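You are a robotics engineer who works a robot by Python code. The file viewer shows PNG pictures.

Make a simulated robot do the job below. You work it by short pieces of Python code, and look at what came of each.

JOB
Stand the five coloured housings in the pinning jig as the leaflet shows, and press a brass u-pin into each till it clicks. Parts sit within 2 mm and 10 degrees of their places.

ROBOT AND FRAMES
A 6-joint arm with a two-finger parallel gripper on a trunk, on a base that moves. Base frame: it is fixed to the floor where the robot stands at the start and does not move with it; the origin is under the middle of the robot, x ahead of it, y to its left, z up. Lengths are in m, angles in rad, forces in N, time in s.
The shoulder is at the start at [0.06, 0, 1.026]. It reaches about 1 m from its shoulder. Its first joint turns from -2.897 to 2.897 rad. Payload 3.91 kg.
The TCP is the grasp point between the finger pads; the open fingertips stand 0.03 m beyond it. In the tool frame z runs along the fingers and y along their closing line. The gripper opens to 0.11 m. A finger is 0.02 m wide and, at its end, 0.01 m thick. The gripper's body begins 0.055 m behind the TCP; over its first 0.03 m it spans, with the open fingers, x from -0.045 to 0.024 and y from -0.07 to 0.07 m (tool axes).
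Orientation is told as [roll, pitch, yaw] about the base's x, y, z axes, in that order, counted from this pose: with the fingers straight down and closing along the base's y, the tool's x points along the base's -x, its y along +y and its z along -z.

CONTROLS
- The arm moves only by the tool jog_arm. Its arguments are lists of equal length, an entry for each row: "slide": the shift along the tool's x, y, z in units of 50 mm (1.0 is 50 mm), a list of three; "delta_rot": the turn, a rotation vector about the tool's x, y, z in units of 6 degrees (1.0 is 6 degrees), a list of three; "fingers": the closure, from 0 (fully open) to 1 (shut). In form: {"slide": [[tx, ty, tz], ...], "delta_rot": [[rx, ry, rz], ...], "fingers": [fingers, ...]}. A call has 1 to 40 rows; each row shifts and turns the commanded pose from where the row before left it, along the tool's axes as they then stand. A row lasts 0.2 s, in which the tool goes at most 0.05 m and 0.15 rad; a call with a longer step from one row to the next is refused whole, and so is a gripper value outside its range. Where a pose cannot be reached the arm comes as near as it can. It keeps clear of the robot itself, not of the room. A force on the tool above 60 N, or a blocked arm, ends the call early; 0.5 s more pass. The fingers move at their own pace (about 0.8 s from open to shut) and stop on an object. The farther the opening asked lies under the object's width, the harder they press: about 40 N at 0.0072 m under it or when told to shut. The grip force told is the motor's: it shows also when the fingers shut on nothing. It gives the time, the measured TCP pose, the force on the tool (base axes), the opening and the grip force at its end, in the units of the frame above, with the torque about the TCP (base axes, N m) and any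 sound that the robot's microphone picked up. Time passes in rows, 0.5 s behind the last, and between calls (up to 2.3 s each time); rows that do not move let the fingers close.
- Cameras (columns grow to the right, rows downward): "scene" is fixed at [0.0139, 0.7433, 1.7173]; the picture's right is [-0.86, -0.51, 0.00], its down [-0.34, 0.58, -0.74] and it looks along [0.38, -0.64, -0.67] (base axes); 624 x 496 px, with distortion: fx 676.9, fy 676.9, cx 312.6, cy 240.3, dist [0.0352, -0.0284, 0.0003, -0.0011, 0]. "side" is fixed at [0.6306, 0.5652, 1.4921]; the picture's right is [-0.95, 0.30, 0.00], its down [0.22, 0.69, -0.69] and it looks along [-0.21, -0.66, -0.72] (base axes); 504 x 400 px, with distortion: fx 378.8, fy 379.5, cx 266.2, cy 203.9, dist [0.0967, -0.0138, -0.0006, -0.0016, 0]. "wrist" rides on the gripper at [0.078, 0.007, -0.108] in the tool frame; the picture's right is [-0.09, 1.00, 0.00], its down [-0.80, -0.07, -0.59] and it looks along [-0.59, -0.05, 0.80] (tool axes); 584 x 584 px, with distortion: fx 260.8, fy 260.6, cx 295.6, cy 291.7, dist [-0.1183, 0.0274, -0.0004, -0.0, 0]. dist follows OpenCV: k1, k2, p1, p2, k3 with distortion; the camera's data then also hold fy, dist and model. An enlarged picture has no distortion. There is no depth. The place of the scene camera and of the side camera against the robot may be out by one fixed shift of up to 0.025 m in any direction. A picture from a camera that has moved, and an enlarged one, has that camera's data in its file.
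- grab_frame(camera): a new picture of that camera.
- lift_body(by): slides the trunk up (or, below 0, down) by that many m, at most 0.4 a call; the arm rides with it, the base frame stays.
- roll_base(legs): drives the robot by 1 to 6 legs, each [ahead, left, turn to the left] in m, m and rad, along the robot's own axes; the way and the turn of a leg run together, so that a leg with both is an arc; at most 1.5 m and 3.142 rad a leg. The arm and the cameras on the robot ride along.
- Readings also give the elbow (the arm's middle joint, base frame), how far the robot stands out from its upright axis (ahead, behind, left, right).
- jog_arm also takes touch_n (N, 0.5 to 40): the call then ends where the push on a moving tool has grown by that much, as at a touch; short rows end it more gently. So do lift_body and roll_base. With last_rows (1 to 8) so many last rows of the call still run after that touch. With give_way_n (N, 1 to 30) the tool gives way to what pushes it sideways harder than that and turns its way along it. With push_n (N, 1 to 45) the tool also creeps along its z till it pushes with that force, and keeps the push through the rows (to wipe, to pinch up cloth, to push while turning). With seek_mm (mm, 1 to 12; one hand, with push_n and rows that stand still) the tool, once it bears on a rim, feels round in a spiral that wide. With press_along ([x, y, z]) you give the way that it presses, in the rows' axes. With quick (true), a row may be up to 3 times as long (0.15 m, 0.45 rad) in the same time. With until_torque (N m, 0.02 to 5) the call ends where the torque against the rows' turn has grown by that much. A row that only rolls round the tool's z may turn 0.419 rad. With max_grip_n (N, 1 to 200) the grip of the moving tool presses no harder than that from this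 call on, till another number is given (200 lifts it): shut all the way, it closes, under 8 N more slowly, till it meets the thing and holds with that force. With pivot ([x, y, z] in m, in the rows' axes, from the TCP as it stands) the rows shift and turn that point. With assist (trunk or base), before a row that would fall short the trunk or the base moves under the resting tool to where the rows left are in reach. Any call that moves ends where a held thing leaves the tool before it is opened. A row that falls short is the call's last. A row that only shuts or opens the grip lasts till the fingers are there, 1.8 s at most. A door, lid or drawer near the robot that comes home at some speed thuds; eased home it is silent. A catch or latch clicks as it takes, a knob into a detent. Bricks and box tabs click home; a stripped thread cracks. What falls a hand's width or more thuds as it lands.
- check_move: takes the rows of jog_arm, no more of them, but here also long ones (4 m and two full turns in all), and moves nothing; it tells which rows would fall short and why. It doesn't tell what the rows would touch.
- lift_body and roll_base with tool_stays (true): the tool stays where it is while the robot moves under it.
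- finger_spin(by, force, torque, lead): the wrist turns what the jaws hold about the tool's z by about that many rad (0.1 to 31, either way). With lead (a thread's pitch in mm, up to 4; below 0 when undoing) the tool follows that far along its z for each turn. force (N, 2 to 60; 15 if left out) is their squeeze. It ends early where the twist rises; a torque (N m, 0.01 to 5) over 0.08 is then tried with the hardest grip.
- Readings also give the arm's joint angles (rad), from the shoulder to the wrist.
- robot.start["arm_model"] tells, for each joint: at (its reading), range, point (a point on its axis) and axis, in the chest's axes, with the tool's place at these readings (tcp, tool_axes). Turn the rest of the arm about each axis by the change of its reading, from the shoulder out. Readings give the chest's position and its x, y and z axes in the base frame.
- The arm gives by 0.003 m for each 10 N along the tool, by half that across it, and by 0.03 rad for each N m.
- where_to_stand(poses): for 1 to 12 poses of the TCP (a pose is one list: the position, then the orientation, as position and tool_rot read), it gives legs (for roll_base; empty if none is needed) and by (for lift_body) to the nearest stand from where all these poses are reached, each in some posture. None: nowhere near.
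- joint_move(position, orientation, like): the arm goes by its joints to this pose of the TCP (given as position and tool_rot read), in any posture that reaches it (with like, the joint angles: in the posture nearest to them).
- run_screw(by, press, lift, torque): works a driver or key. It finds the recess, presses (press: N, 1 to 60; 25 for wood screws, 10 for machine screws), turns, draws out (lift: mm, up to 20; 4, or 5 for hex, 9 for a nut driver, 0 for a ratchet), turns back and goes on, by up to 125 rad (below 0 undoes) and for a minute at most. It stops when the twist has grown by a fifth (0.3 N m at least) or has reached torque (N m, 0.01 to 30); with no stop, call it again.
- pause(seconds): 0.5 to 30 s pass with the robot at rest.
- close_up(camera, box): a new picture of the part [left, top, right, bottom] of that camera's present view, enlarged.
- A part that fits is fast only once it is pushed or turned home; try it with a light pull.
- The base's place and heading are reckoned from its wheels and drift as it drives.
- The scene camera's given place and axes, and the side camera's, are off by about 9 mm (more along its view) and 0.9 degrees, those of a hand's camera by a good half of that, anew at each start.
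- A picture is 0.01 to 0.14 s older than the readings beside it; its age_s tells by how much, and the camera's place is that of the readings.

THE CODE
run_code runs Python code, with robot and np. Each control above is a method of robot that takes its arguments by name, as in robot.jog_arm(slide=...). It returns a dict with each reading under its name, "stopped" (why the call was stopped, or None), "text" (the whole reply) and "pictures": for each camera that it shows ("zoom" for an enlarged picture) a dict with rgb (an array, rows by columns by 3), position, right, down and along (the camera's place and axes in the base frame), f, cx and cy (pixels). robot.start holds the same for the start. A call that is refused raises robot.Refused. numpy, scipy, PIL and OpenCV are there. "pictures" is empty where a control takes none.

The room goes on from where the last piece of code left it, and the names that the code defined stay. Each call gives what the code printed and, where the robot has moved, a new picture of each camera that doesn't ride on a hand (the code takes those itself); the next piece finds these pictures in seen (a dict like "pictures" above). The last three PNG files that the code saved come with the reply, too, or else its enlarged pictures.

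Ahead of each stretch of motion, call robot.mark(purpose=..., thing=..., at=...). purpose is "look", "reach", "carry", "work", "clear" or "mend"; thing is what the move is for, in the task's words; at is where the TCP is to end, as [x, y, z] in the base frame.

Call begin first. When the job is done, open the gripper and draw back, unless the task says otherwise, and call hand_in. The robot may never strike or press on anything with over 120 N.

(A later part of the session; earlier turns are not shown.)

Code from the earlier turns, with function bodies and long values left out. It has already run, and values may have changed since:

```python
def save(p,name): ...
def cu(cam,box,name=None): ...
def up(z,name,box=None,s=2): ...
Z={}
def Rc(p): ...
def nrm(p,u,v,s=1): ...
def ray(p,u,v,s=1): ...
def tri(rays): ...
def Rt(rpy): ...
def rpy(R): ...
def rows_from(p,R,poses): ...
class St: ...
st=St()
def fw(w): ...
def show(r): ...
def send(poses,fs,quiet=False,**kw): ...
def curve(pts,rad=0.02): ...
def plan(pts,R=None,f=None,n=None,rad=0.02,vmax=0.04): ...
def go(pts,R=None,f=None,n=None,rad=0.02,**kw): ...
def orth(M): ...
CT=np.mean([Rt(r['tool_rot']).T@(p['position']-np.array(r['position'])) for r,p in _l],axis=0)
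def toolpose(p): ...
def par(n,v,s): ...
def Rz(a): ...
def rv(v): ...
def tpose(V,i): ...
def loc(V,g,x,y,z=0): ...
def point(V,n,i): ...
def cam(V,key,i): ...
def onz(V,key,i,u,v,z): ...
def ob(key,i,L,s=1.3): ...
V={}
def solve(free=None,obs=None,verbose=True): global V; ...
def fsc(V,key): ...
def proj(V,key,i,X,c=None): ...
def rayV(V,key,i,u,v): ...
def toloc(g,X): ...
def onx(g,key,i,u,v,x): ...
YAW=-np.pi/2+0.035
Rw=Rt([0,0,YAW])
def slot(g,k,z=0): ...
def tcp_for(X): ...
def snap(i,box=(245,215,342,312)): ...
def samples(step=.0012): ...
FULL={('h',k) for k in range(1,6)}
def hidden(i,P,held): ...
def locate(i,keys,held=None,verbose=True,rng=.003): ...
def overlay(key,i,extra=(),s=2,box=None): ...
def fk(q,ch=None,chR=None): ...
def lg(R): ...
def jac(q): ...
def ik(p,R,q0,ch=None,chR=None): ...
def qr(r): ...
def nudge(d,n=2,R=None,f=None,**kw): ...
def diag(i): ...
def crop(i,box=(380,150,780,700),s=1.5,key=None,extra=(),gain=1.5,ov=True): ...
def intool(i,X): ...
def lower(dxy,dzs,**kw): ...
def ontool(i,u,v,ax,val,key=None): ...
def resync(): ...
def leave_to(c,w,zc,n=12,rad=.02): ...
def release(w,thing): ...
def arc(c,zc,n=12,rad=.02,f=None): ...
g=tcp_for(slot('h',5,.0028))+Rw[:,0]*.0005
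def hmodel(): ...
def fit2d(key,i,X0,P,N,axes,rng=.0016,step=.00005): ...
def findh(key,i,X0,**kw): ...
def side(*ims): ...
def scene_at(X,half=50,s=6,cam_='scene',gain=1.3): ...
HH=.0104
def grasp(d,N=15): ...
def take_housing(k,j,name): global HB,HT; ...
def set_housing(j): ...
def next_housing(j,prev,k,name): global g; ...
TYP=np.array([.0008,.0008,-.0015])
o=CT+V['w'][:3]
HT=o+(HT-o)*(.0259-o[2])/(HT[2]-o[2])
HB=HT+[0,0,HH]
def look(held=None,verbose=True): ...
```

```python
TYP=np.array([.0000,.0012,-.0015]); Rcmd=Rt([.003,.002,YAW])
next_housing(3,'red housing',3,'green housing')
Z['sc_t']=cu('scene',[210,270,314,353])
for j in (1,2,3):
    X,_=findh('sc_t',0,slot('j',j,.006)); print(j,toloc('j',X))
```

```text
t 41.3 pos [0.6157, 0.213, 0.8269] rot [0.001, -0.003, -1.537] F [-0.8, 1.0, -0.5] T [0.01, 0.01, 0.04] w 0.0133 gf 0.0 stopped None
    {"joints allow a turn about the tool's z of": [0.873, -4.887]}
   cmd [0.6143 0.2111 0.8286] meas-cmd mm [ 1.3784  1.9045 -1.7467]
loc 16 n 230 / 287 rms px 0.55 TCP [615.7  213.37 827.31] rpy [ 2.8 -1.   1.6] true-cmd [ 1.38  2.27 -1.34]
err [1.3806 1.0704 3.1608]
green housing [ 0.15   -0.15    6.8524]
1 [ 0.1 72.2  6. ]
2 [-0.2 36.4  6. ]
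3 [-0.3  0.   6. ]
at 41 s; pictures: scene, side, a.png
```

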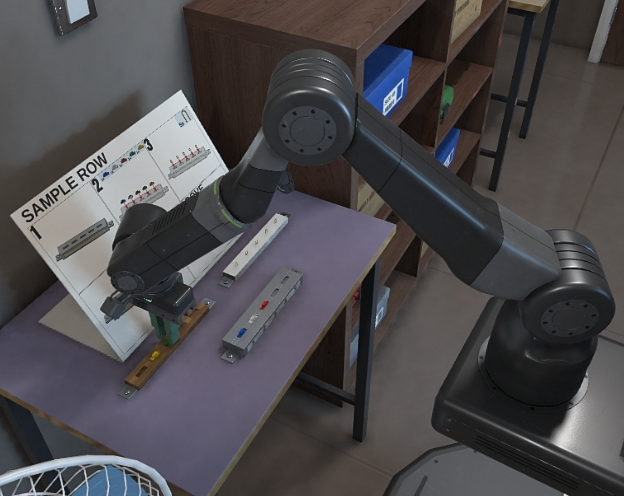

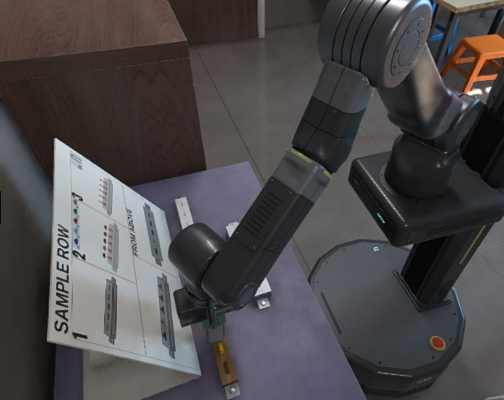

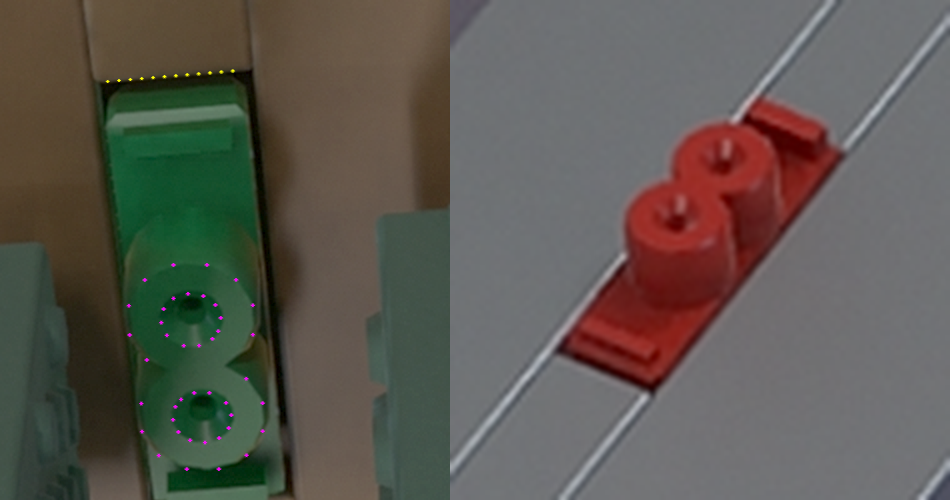

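```python
TYP=np.array([.0008,.0010,-.0010])
take_housing(3,4,'green housing')
```

```text
t 43.4 pos [0.6137, 0.2116, 0.8252] rot [0.0, -0.006, -1.536] F [0.0, 0.1, -0.4] T [-0.03, 0.0, 0.06] w 0.0055 gf 17.6 stopped None
    {"joints allow a turn about the tool's z of": [0.873, -4.887]}
   cmd [0.6131 0.2103 0.8255] meas-cmd mm [ 0.621   1.2538 -0.2859]
loc 17 n 159 / 203 rms px 0.60 TCP [614.17 212.62 824.57] rpy [-1.3 -7.   0.5] true-cmd [ 1.09  2.27 -0.92]
in strip [-0.15   -0.45    6.8524] in tool [ 3.4047  0.0246 26.3466]
t 46.5 pos [0.5152, 0.0335, 0.8416] rot [0.0, -0.006, -1.536] F [0.2, -0.6, -0.7] T [0.01, 0.0, 0.02] w 0.0055 gf 17.4 stopped None
    {"joints allow a turn about the tool's z of": [1.222, -4.712]}
   cmd [0.5146 0.0322 0.842 ] meas-cmd mm [ 0.572   1.2972 -0.3638]
loc 18 n 166 / 189 rms px 0.52 TCP [514.38  33.26 841.49] rpy [ 1.1 -5.3  0.7] true-cmd [-0.25  1.05 -0.47]
in tool now [ 3.4047  0.0246 26.3466]
err [-1.0019 -0.1402  3.5134]
   qc [-0.2132  0.7928  1.6949  0.0022  0.6507  1.7472] read-qc [ -4.8  -0.8   1.1 -11.2   2.3  11.8] true-qc [ -5.5   1.6   1.1 -11.3   0.5  13.8]
at 47 s; pictures: scene, side, a.png
```

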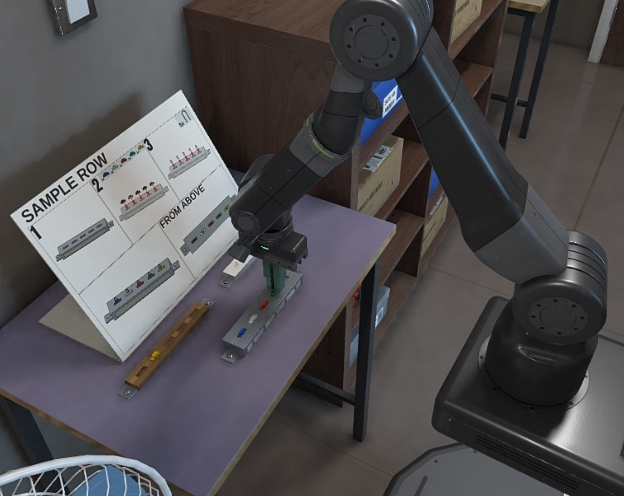

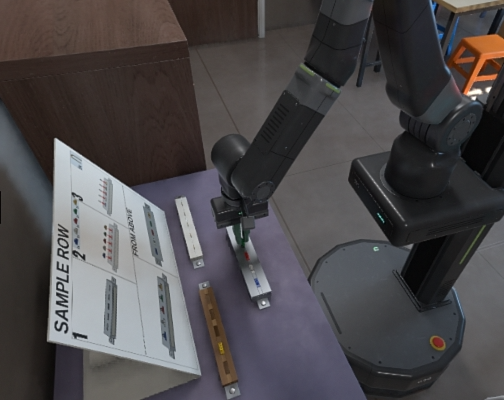

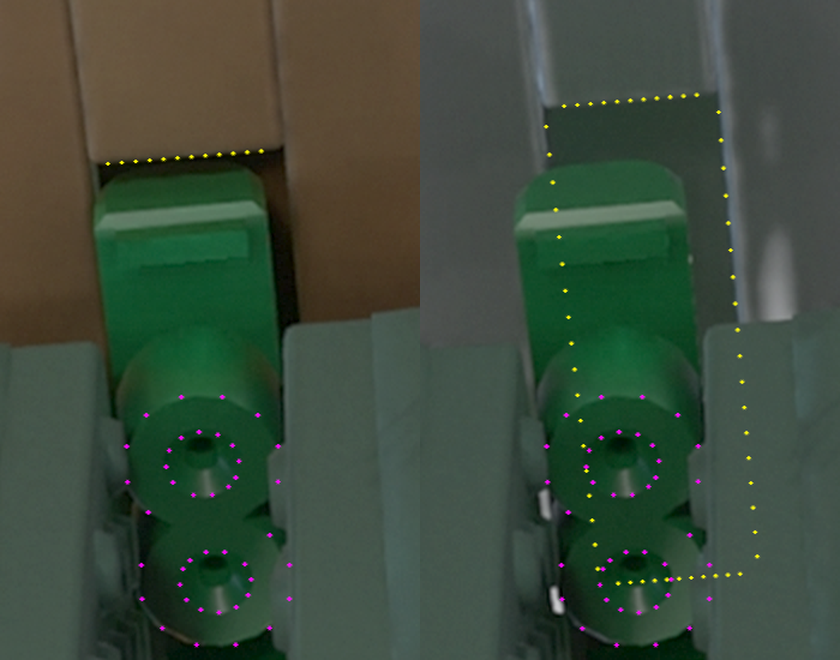

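```python
e=set_housing(4)
```

```text
t 48.8 pos [0.5158, 0.0329, 0.8332] rot [0.0, -0.006, -1.536] F [-0.4, 0.0, -0.4] T [0.02, -0.01, -0.02] w 0.0055 gf 17.3 stopped stopped in row 8: the force on the tool changed by as much as was asked; the commanded pose now lies on the row's line, as far along as the tool got
    {"joints allow a turn about the tool's z of": [1.222, -4.712], 'stopped in row 8': "the force on the tool changed by as much as was asked; the commanded pose now lies on the row's line, as far along as the tool got"}
   cmd [0.5155 0.0323 0.833 ] meas-cmd mm [0.2703 0.5711 0.2495]
loc 19 n 165 / 180 rms px 0.56 TCP [515.39  33.28 833.33] rpy [ 1.1 -5.8  0.4] true-cmd [-0.14  0.95  0.38]
err [ 0.006 -0.137 -4.656]
in tool now [ 3.4047  0.0246 26.3466]
at 49 s; pictures: scene, side, a.png
```

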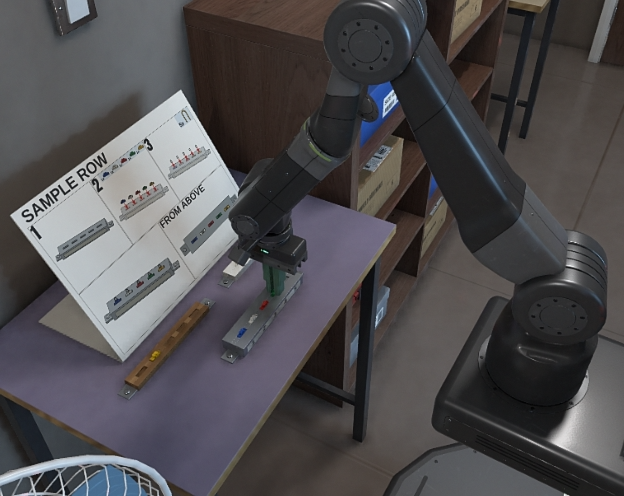

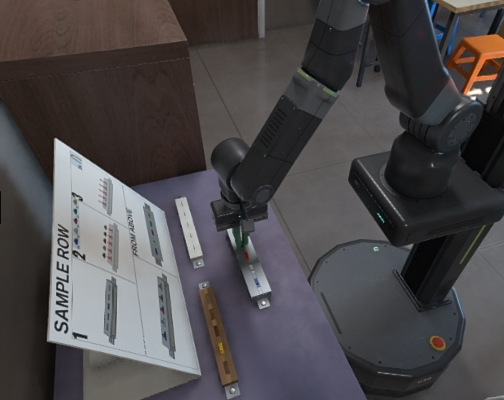

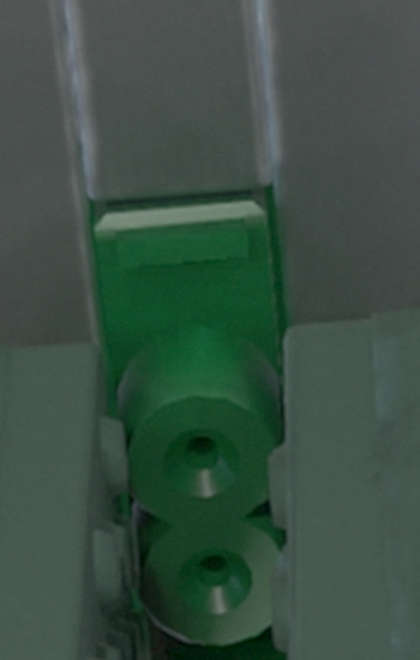

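```python
TYP=np.array([.0003,.0018,-.0012]); Rcmd=Rt([.003,.005,YAW])
next_housing(4,'green housing',2,'yellow housing')
```

```text
t 52.9 pos [0.6136, 0.2469, 0.8261] rot [-0.003, 0.004, -1.535] F [0.3, -0.7, 0.0] T [-0.02, -0.01, 0.03] w 0.0136 gf 0.0 stopped None
    {"joints allow a turn about the tool's z of": [0.873, -5.061]}
   cmd [0.6128 0.2465 0.8283] meas-cmd mm [ 0.8484  0.4269 -2.2467]
loc 20 n 185 / 256 rms px 0.70 TCP [613.39 248.   826.58] rpy [-1.7  4.3 -0.3] true-cmd [ 0.64  1.52 -1.77]
err [ 0.341  -0.2777  2.4319]
yellow housing [-0.15   36.05    6.8524]
at 53 s; pictures: scene, side, a.png
```

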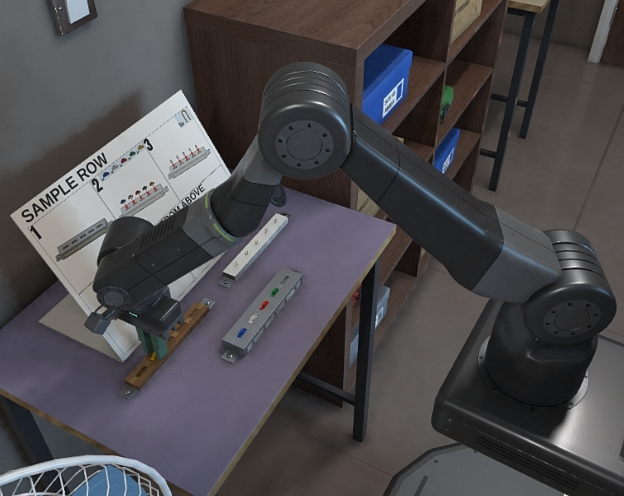

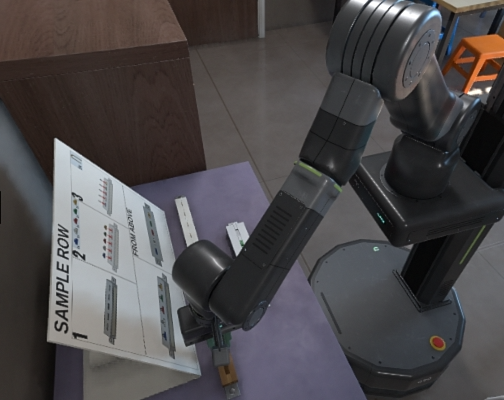

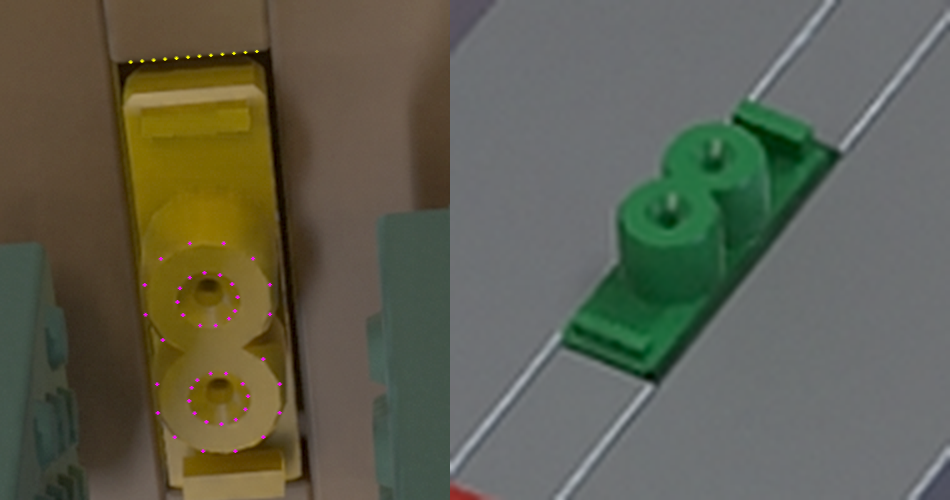

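```python
TYP=np.array([.0006,.0007,-.0010])
take_housing(2,5,'yellow housing')
```

```text
t 54.5 pos [0.6131, 0.2488, 0.8237] rot [-0.001, 0.002, -1.535] F [-0.2, 0.6, 0.6] T [-0.01, -0.01, -0.02] w 0.0055 gf 16.9 stopped None
    {"joints allow a turn about the tool's z of": [0.873, -5.061]}
   cmd [0.6124 0.2467 0.8259] meas-cmd mm [ 0.6553  2.1325 -2.2148]
loc 21 n 167 / 195 rms px 0.62 TCP [612.61 248.77 823.58] rpy [ 0.4  1.8 -0.1] true-cmd [ 0.17  2.1  -2.34]
in strip [-0.45   36.25    6.8524] in tool [ 3.6919 -0.0386 25.3868]
t 58.0 pos [0.5155, -0.0019, 0.8397] rot [-0.001, 0.004, -1.535] F [0.4, 0.1, -0.7] T [0.02, 0.0, 0.02] w 0.0055 gf 16.7 stopped None
    {"joints allow a turn about the tool's z of": [1.222, -4.538]}
   cmd [ 0.5162 -0.0038  0.841 ] meas-cmd mm [-0.6746  1.8595 -1.304 ]
loc 22 n 182 / 212 rms px 0.39 TCP [516.26  -1.44 840.46] rpy [-2.1  2.   0.1] true-cmd [ 0.09  2.32 -0.55]
in tool now [ 3.7419 -0.0886 25.387 ]
err [-0.5897  1.6872  3.46  ]
   qc [-0.1327  0.7954  1.6926  0.0076  0.6502  1.6624] read-qc [-5.3  0.6  2.4 -2.6 -1.2  6.6] true-qc [-6.2  2.6 -2.7 -4.   5.4  9.3]
at 58 s; pictures: scene, side, a.png
```

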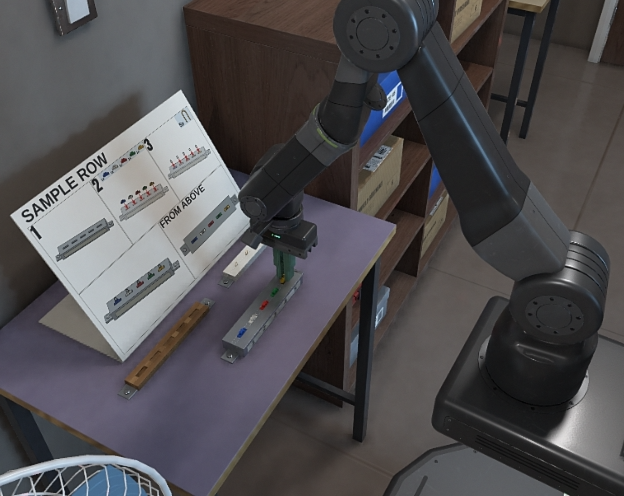

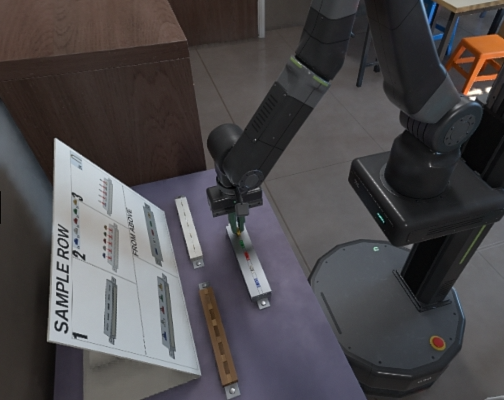

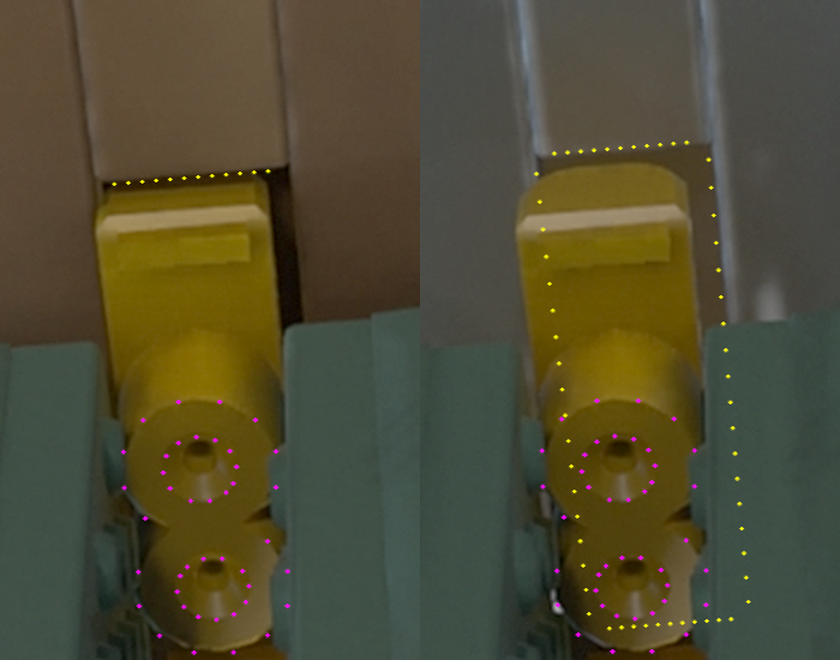

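```python
e=set_housing(5)
i=st.i; IP=i
Z['w%dp'%i]=cu('wrist',[390,205,500,315]); up(Z['w%dp'%i],'b.png')
side(*[scene_at(slot('p',k,.005),half=22,s=6) for k in range(1,6)]).save('c.png')
```

```text
t 59.4 pos [0.517, -0.0035, 0.8371] rot [-0.001, 0.004, -1.535] F [0.0, 0.9, -0.2] T [0.02, -0.02, -0.02] w 0.0055 gf 17.4 stopped stopped in row 5: the force on the tool changed by as much as was asked; the commanded pose now lies on the row's line, as far along as the tool got
    {"joints allow a turn about the tool's z of": [1.222, -4.538], 'stopped in row 5': "the force on the tool changed by as much as was asked; the commanded pose now lies on the row's line, as far along as the tool got"}
   cmd [ 0.5167 -0.0053  0.832 ] meas-cmd mm [0.2947 1.778  5.056 ]
loc 23 n 195 / 207 rms px 0.52 TCP [516.59  -4.34 836.37] rpy [3.6 2.4 0.7] true-cmd [-0.12  0.93  4.32]
err [-0.0626 -1.1946 -0.6267]
in tool now [ 3.6918  0.0114 25.387 ]
at 59 s; pictures: scene, side, a.png, b.png, c.png
```

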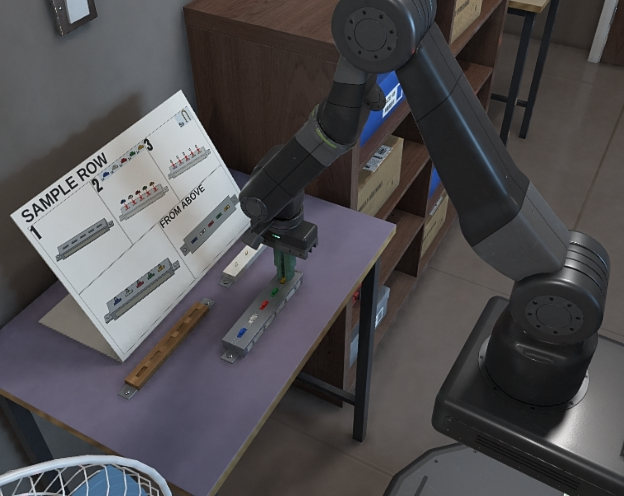

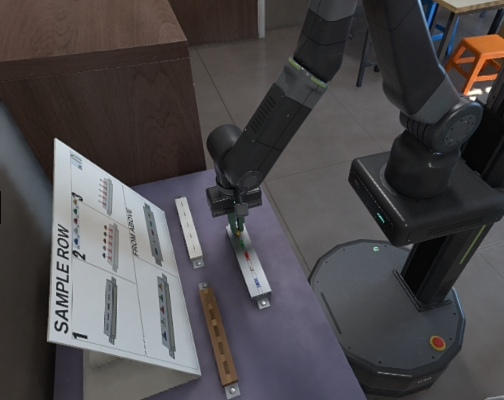

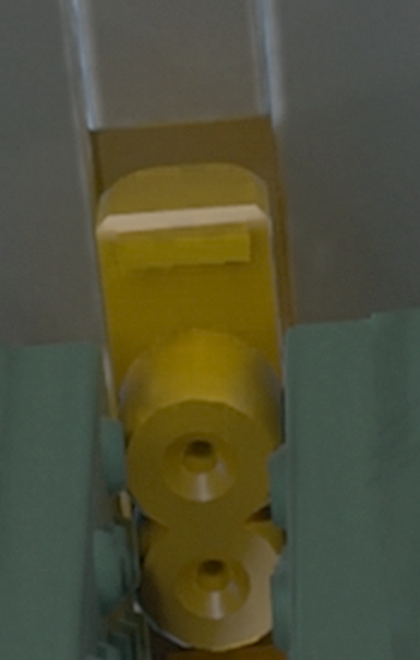

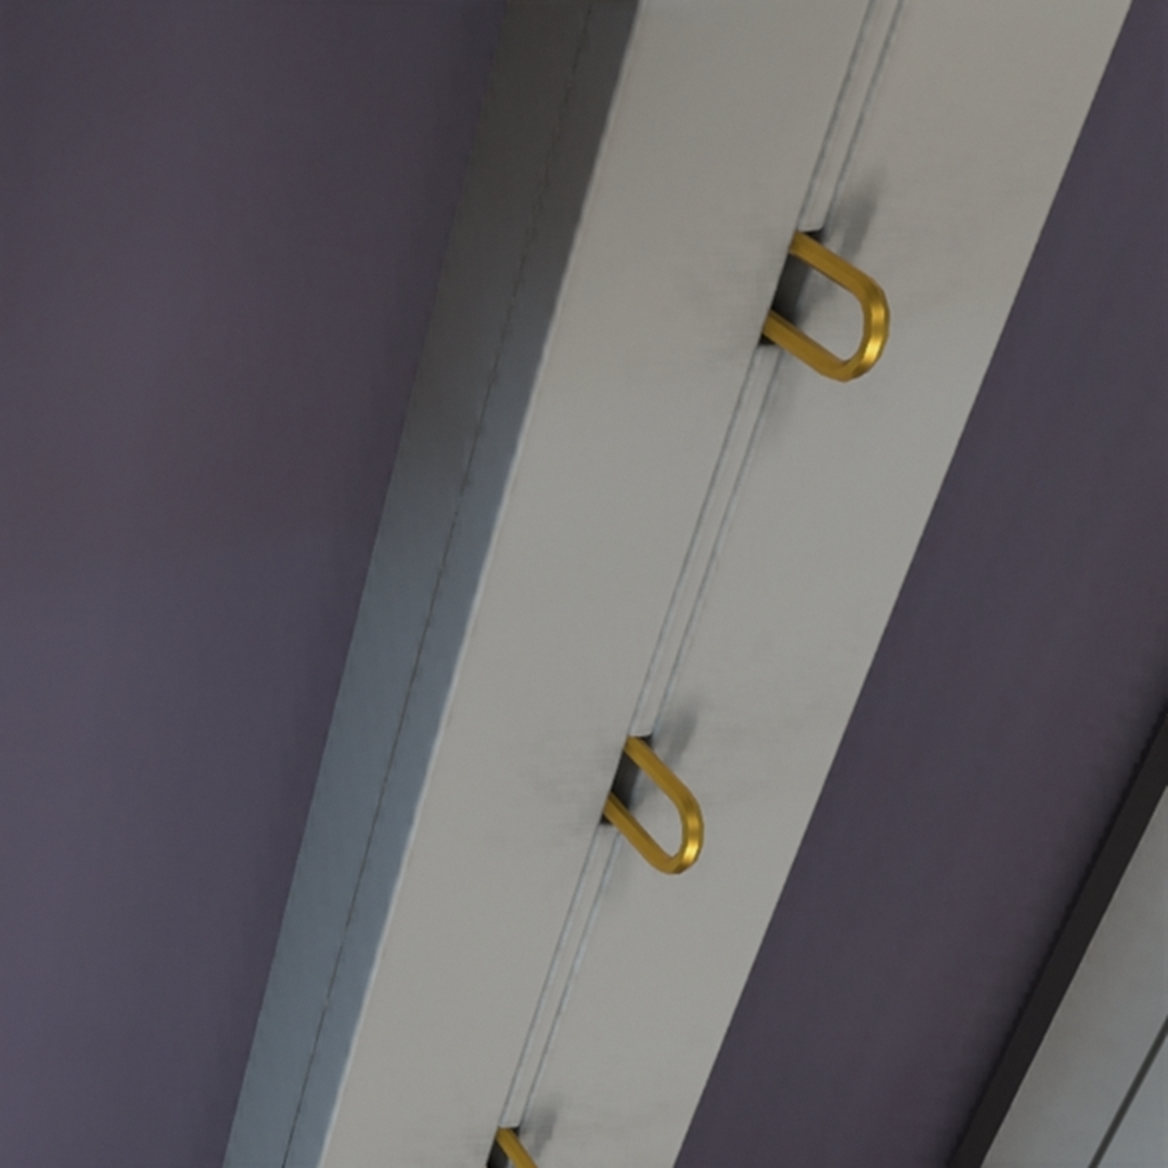

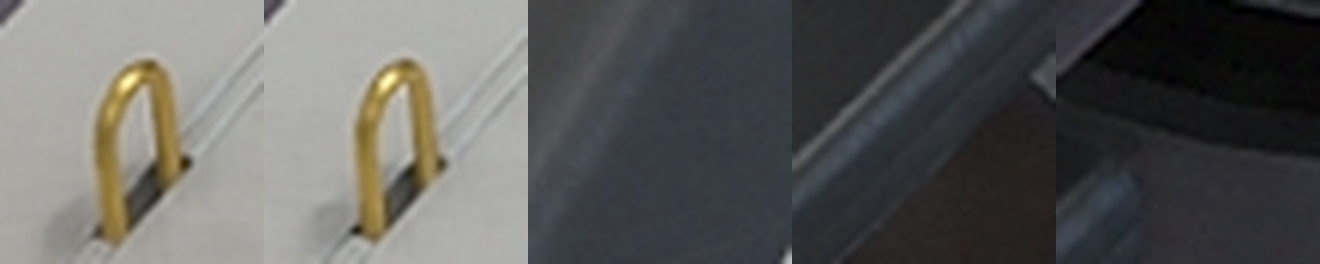

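```python
for nm,uv in [('slot',(797,232)),('slot',(824,229)),('slot',(757,347)),('slot',(783,345)),('top',(878,365)),('legA out',(830,251)),('legA in',(820,271)),('legB in',(800,329)),('legB out',(790,351)),('legA2 out',(870,277)),('legB2 out',(825,375))]: print(nm,onx('p','w%dp'%IP,IP,*uv,0) if nm!='slot' else toloc('p',onz(V,'w%dp'%IP,IP,*uv,V['p'][2])))
print('seam',onx('p','w%dp'%IP,IP,466,490,-.01396),'top edge',onx('p','w%dp'%IP,IP,513,470,-.01396))
r=lower(np.array([0,.001]),[0,.0005,.0012,.0012,.0012,.0008,.0006],touch_n=4)
i=look('h'); e=(st.tp+st.tR@HB-slot('j',5)); print('err',e*1e3)
if r['stopped']: st.p[2]=st.tp[2]-TYP[2]
crop(i,(400,150,750,700),1.2,ov=False).save('a.png')
```

```text
slot [-0.6789 75.5087  0.    ]
slot [ 0.8888 75.553   0.    ]
slot [-0.7939 68.1454  0.    ]
slot [ 0.7793 68.1341  0.    ]
top [ 0.     71.0202  9.5518]
legA out [ 0.     75.1756  2.406 ]
legA in [ 0.     73.8287  2.1376]
legB in [ 0.     70.1386  2.1177]
legB out [ 0.     68.62    1.9004]
legA2 out [ 0.     75.1382  6.4268]
legB2 out [ 0.     68.6554  5.5778]
seam [-13.96    57.3711  -4.3931] top edge [-13.96    61.065    0.2174]
t 61.6 pos [0.5169, -0.0042, 0.8339] rot [-0.001, 0.004, -1.535] F [0.5, 0.5, 2.5] T [0.02, 0.01, 0.02] w 0.0055 gf 16.8 stopped stopped in row 7: the force on the tool changed by as much as was asked; the commanded pose now lies on the row's line, as far along as the tool got
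    {"joints allow a turn about the tool's z of": [1.222, -4.538], 'stopped in row 7': "the force on the tool changed by as much as was asked; the commanded pose now lies on the row's line, as far along as the tool got"}
   cmd [ 0.5167 -0.0043  0.8319] meas-cmd mm [0.1947 0.078  2.0316]
loc 24 n 172 / 202 rms px 0.41 TCP [516.86  -3.29 832.82] rpy [0.9 3.1 0.3] true-cmd [0.15 0.98 0.95]
err [ 0.1089 -0.122  -4.1737]
at 62 s; pictures: scene, side, a.png
```

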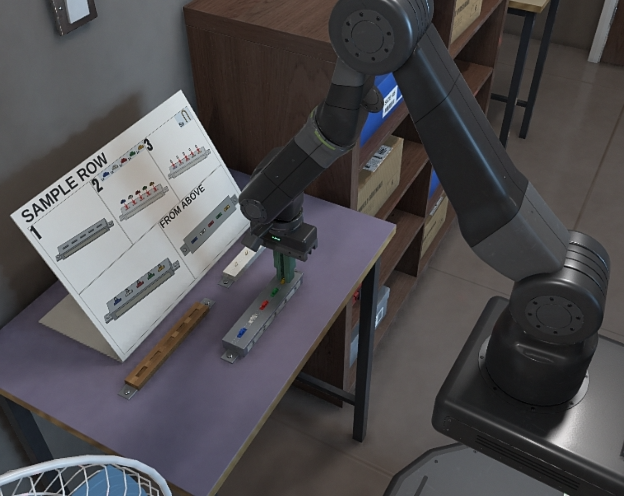

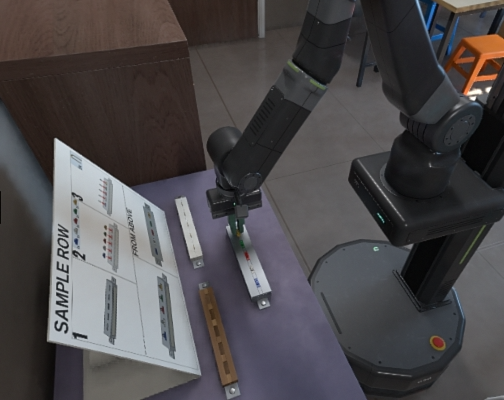

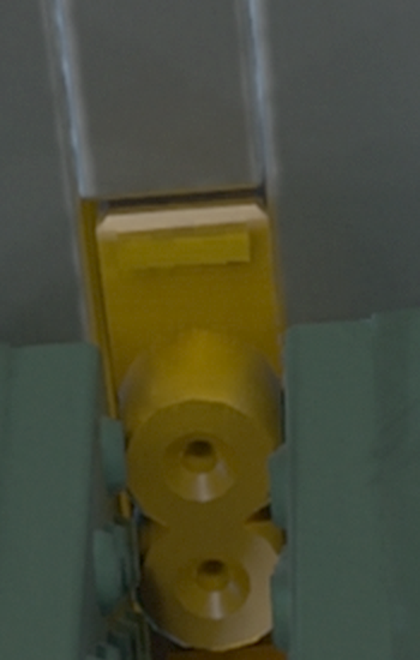

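```python
OFF=.0045; TYP=np.array([.0005,.0010,-.0015]); Rcmd=Rt([.003,.003,YAW])
FULL.add(('j',5))
def pmodel(L=.0096):
    P=[];N=[]; a=.00258; r=.00065; zc=L-a-r
    for s in (1,-1):
        for z in np.linspace(.0005,zc,10): P.append([0,s*a,z])
    for t in np.linspace(0,np.pi,15)[1:-1]: P.append([0,a*np.cos(t),zc+a*np.sin(t)])
    return np.array(P)
def next_pin(k,prev,j):
    global g
    release(.013,prev)
    g=tcp_for(slot('p',k,.0040))
    robot.mark(purpose='reach',thing='brass u-pin',at=g.tolist())
    c=g-TYP+[0,0,.003]; arc(c,.864,n=int(10+np.linalg.norm(c-st.p)/.05))
    i=look(); print('err',(st.tp-g)*1e3)
    pts=slot('p',k)+pmodel()@Rz(.0353).T
    side(crop(i,(430,300,730,700),1.5,extra=pts[::2]),scene_at(slot('j',j,.004),s=5)).save('a.png')
next_pin(1,'yellow housing',5)
Z['sc_t']=cu('scene',[210,262,314,345])
for j in range(1,6):
    X,_=findh('sc_t',0,slot('j',j,.006)); print(j,toloc('j',X))
```

```text
t 65.3 pos [0.6223, 0.0037, 0.8314] rot [0.001, 0.002, -1.537] F [0.9, -0.6, -0.3] T [0.02, -0.01, 0.01] w 0.0126 gf 0.1 stopped None
    {"joints allow a turn about the tool's z of": [1.222, -4.538]}
   cmd [0.6212 0.0028 0.8315] meas-cmd mm [ 1.1195  0.9113 -0.1168]
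loc 25 n 158 / 165 rms px 0.34 TCP [621.9    3.99 830.53] rpy [ 1.6  0.  -0. ] true-cmd [ 0.72  1.2  -0.99]
err [0.2172 0.2019 3.5098]
1 [ 0.25 72.25  6.  ]
2 [-0.15 36.4   6.  ]
3 [-0.4 -0.1  6. ]
4 [  0.05 -35.75   6.  ]
5 [ -0.1  -71.95   6.  ]
at 65 s; pictures: scene, side, a.png
```

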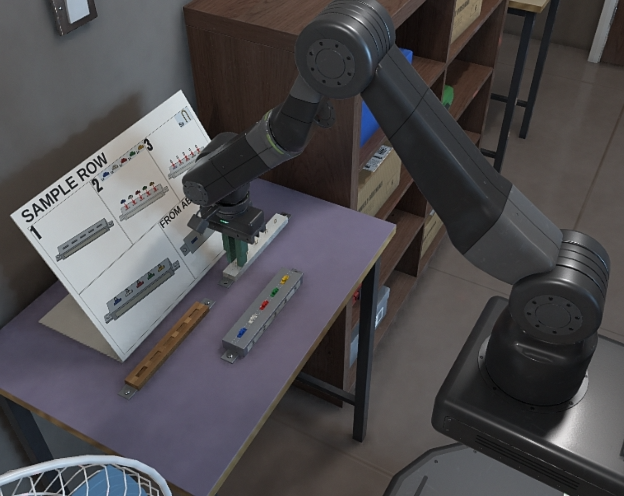

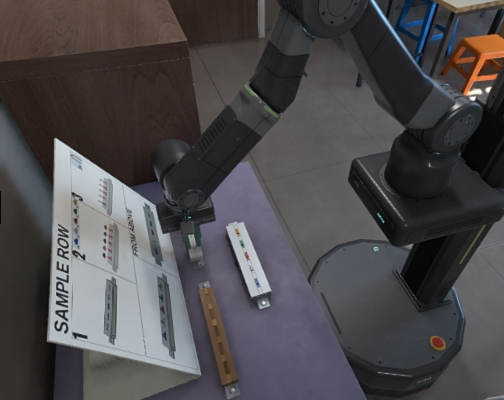

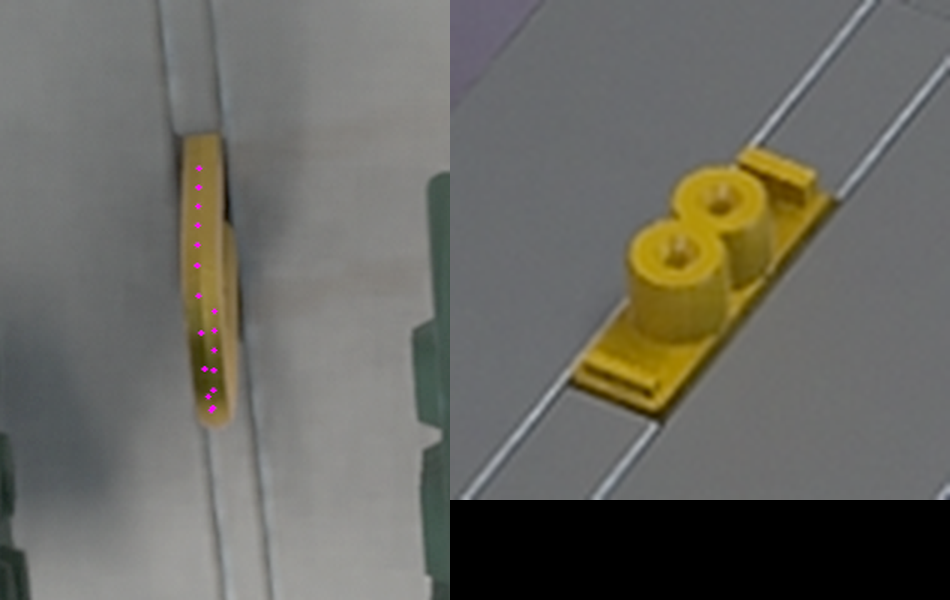

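```python
def pin_down(k):
    r=nudge((g-st.tp)*[.9,.6,1]+[.0001,0,0],n=2)
    i=look(); e=st.tp-g; print('err',e*1e3)
    return e,crop(i,(430,300,730,700),1.5,extra=(slot('p',k)+pmodel()@Rz(.0353).T)[::2])
def pin_close(k):
    global PT
    r=send([(st.p,st.R)],[1.0],max_grip_n=200)
    i=look('p'); PT=intool(i,slot('p',k,.0096)); print('pin top in tool',PT*1e3)
    return crop(i,(430,300,730,700),1.5,ov=False)
e,a=pin_down(1)
if abs(e[0]-.0001)<.0005 and abs(e[1])<.0015: side(a,pin_close(1),scene_at(slot('p',1,.003),half=40,s=6)).save('a.png')
else: a.save('a.png')
```

```text
t 66.0 pos [0.6215, 0.0033, 0.826] rot [-0.001, 0.002, -1.537] F [-0.7, 0.4, 0.0] T [-0.02, 0.01, 0.0] w 0.0126 gf 0.1 stopped None
    {"joints allow a turn about the tool's z of": [1.222, -4.538]}
   cmd [0.6211 0.0027 0.828 ] meas-cmd mm [ 0.415   0.6325 -2.0069]
loc 26 n 146 / 154 rms px 0.31 TCP [621.3   3.9 825.9] rpy [ 1.2  0.2 -0.3] true-cmd [ 0.21  1.23 -2.11]
err [-0.3809  0.1107 -1.1217]
t 66.6 pos [0.6228, 0.004, 0.8257] rot [-0.001, 0.002, -1.537] F [-1.1, 0.2, -0.8] T [-0.01, 0.0, -0.01] w 0.0006 gf 40.5 stopped None
    {'mean force': [0.22, -0.04, 0.01], "joints allow a turn about the tool's z of": [1.222, -4.538]}
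   cmd [0.6211 0.0027 0.828 ] meas-cmd mm [ 1.715   1.3325 -2.3069]
loc 27 n 142 / 153 rms px 0.46 TCP [621.94   3.99 825.73] rpy [-2.1  0.2 -0.4] true-cmd [ 0.85  1.32 -2.28]
pin top in tool [ 4.3018 -0.2143 23.1142]
at 67 s; pictures: scene, side, a.png
```

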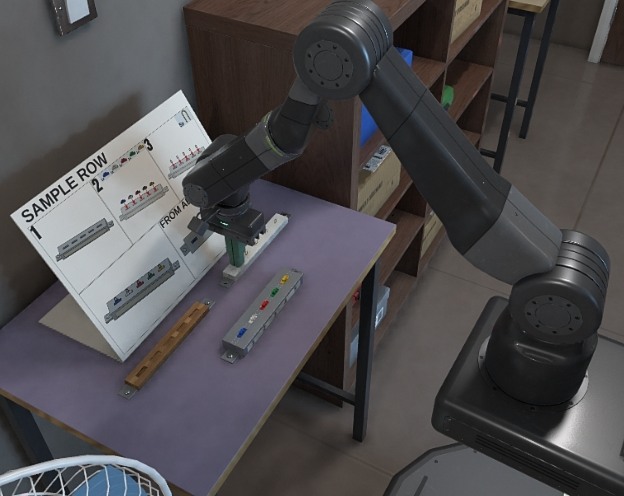

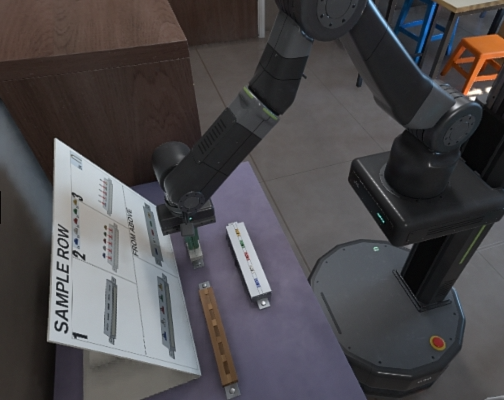

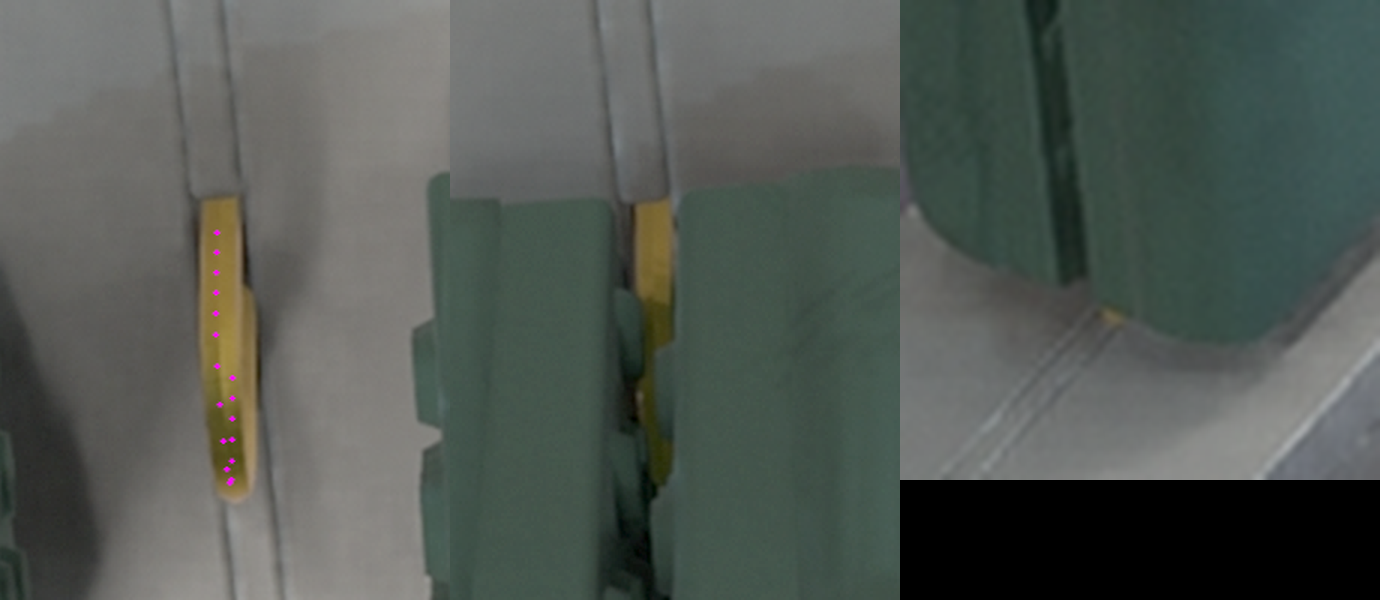

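```python
PL=.0142; BZ=.0060
def carry_pin(j,h=.005):
    global PB,HX
    PB=np.array([PT[0],0,PT[2]+PL]); t=slot('j',j,BZ+h)-Rw@PB
    robot.mark(purpose='carry',thing='brass u-pin',at=t.tolist())
    c=t-TYP; arc(c,c[2]+.014,n=int(10+np.linalg.norm(c-st.p)/.05),rad=.018)
    return view_pin(j)
def view_pin(j):
    global HX
    i=look('p'); HX,pts=findh('w%d'%i,i,slot('j',j,BZ),rng=.0008); print('housing',toloc('j',HX),'tip-housing',(st.tp+st.tR@PB-HX)*1e3)
    tips=[st.tp+st.tR@(PB+[s*.00258,0,0]) for s in (1,-1)]
    side(crop(i,(460,290,700,590),2.5,extra=list(pts[::3])+tips),scene_at(slot('j',j,BZ+.003),half=35,s=8),scene_at(slot('j',j,BZ+.003),half=25,s=8,cam_='side')).save('a.png')
TYP=np.array([.0005,.0012,-.0012])
carry_pin(1)
```

```text
t 69.5 pos [0.512, 0.1403, 0.849] rot [-0.001, 0.0, -1.537] F [0.1, 0.1, 0.3] T [-0.01, 0.0, 0.03] w 0.0005 gf 39.9 stopped None
    {"joints allow a turn about the tool's z of": [1.047, -4.887]}
   cmd [0.5112 0.139  0.8507] meas-cmd mm [ 0.8361  1.2605 -1.7314]
loc 28 n 338 / 356 rms px 0.39 TCP [512.27 141.02 848.3 ] rpy [ 0.5 -0.3  0.2] true-cmd [ 1.11  1.98 -2.43]
housing [ 0.3  72.15  6.  ] tip-housing [0.3318 0.6119 3.7684]
at 70 s; pictures: scene, side, a.png
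```

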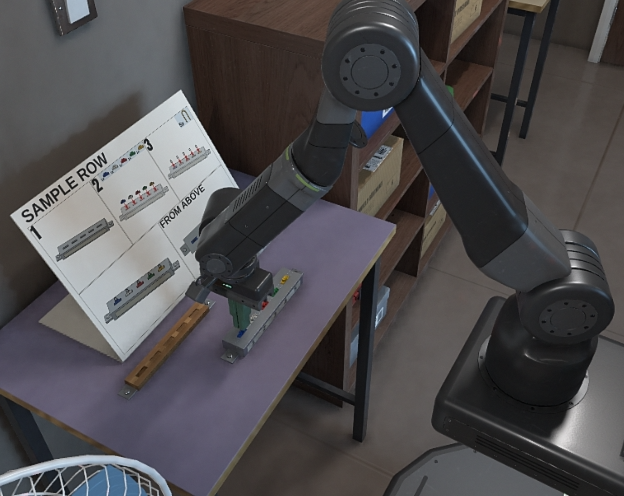

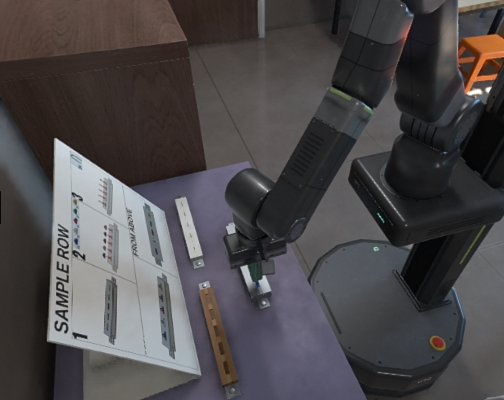

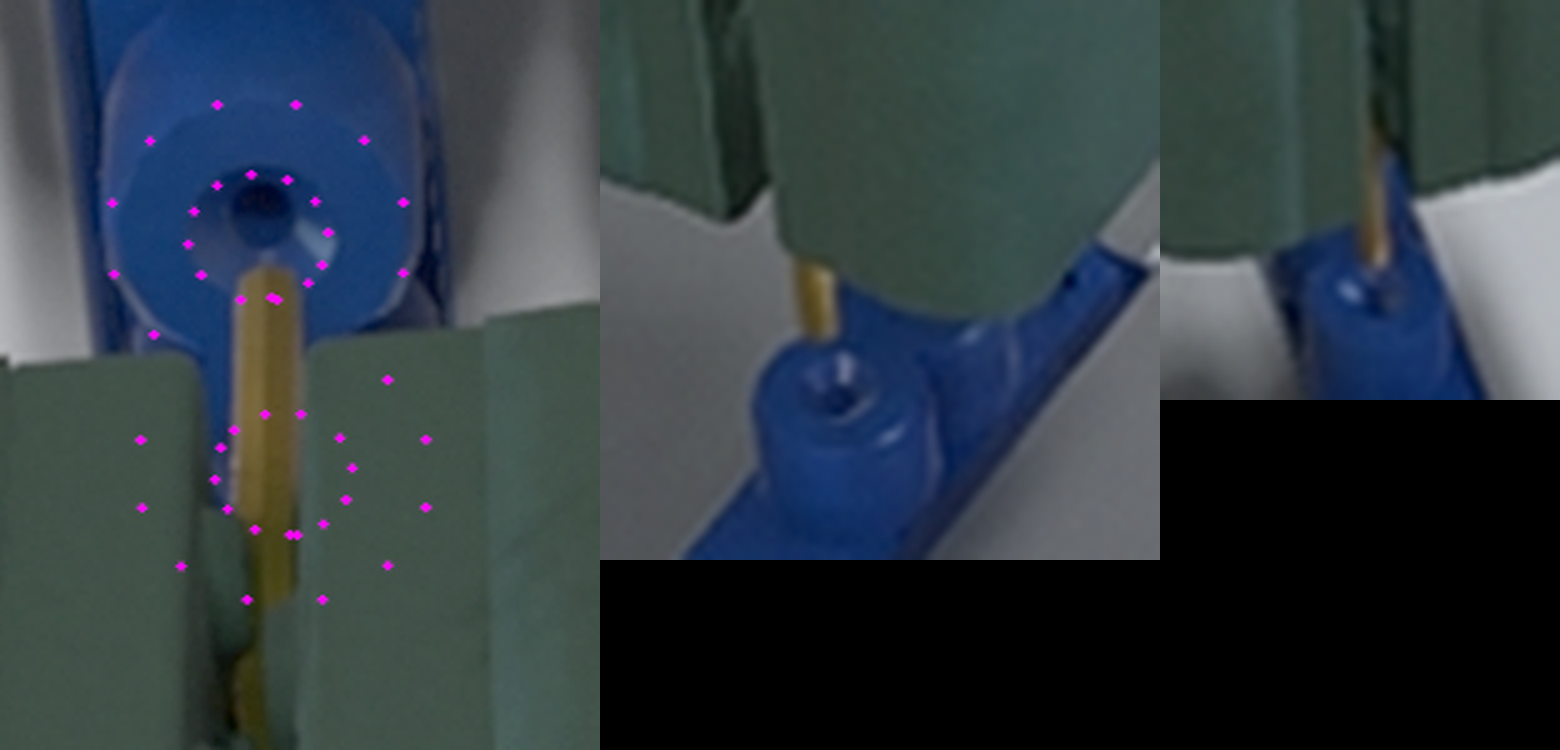

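```python
i=st.i
def crop_ray(k,X,half,s,u,v):
    c=np.rint(proj(V,k+'_t',0,X)/2).astype(int)-half; return rayV(V,k+'_t',0,(c[0]+(u+.5)/s)*2-.5,(c[1]+(v+.5)/s)*2-.5)
Xc=slot('j',1,BZ+.003)
X,e=tri([rayV(V,'w%d'%i,i,566.8,408),crop_ray('sc',Xc,35,8,220,330),crop_ray('sd',Xc,25,8,218,260)]); print('tip in tool',intool(i,X)*1e3,e,'pred',(PB+[.00258,0,0])*1e3)
X,e=tri([rayV(V,'w%d'%i,i,460+262/2.5,290+232/2.5),crop_ray('sc',Xc,35,8,837,385-0) if 0 else crop_ray('sc',Xc,35,8,237,385),crop_ray('sd',Xc,25,8,215,290)]); print('hole',toloc('j',X),e)
robot.mark(purpose='work',thing='brass u-pin',at=(st.tp-[0,0,.0105]).tolist())
r=lower(np.array([-.0002,-.0004]),[.001,.0012,.0012,.001,.001,.001,.001,.001,.001],touch_n=6)
view_pin(1)
```

```text
tip in tool [ 6.8247 -0.1864 37.6811] [np.float64(0.00013232392169753326), np.float64(1.2621974116986227e-05), np.float64(0.00013268771404688196)] pred [ 6.8818  0.     37.3142]
hole [ 0.3746 74.7971  6.0042] [np.float64(5.930960053826948e-05), np.float64(2.345064034086981e-05), np.float64(7.297754545027642e-05)]
t 71.7 pos [0.5117, 0.1398, 0.8396] rot [0.001, 0.0, -1.537] F [1.1, 0.5, 0.4] T [0.02, -0.03, -0.01] w 0.0005 gf 40.0 stopped None
    {"joints allow a turn about the tool's z of": [1.047, -4.887], 'heard': 'snap'}
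   cmd [0.511  0.1386 0.8413] meas-cmd mm [ 0.7361  1.1605 -1.7314]
loc 29 n 328 / 352 rms px 0.43 TCP [511.34 140.19 839.77] rpy [ 0.2  0.3 -0.5] true-cmd [ 0.38  1.56 -1.56]
housing [-0.6  71.85  6.  ] tip-housing [ 0.2794  0.1364 -4.7607]
at 72 s; pictures: scene, side, a.png
```

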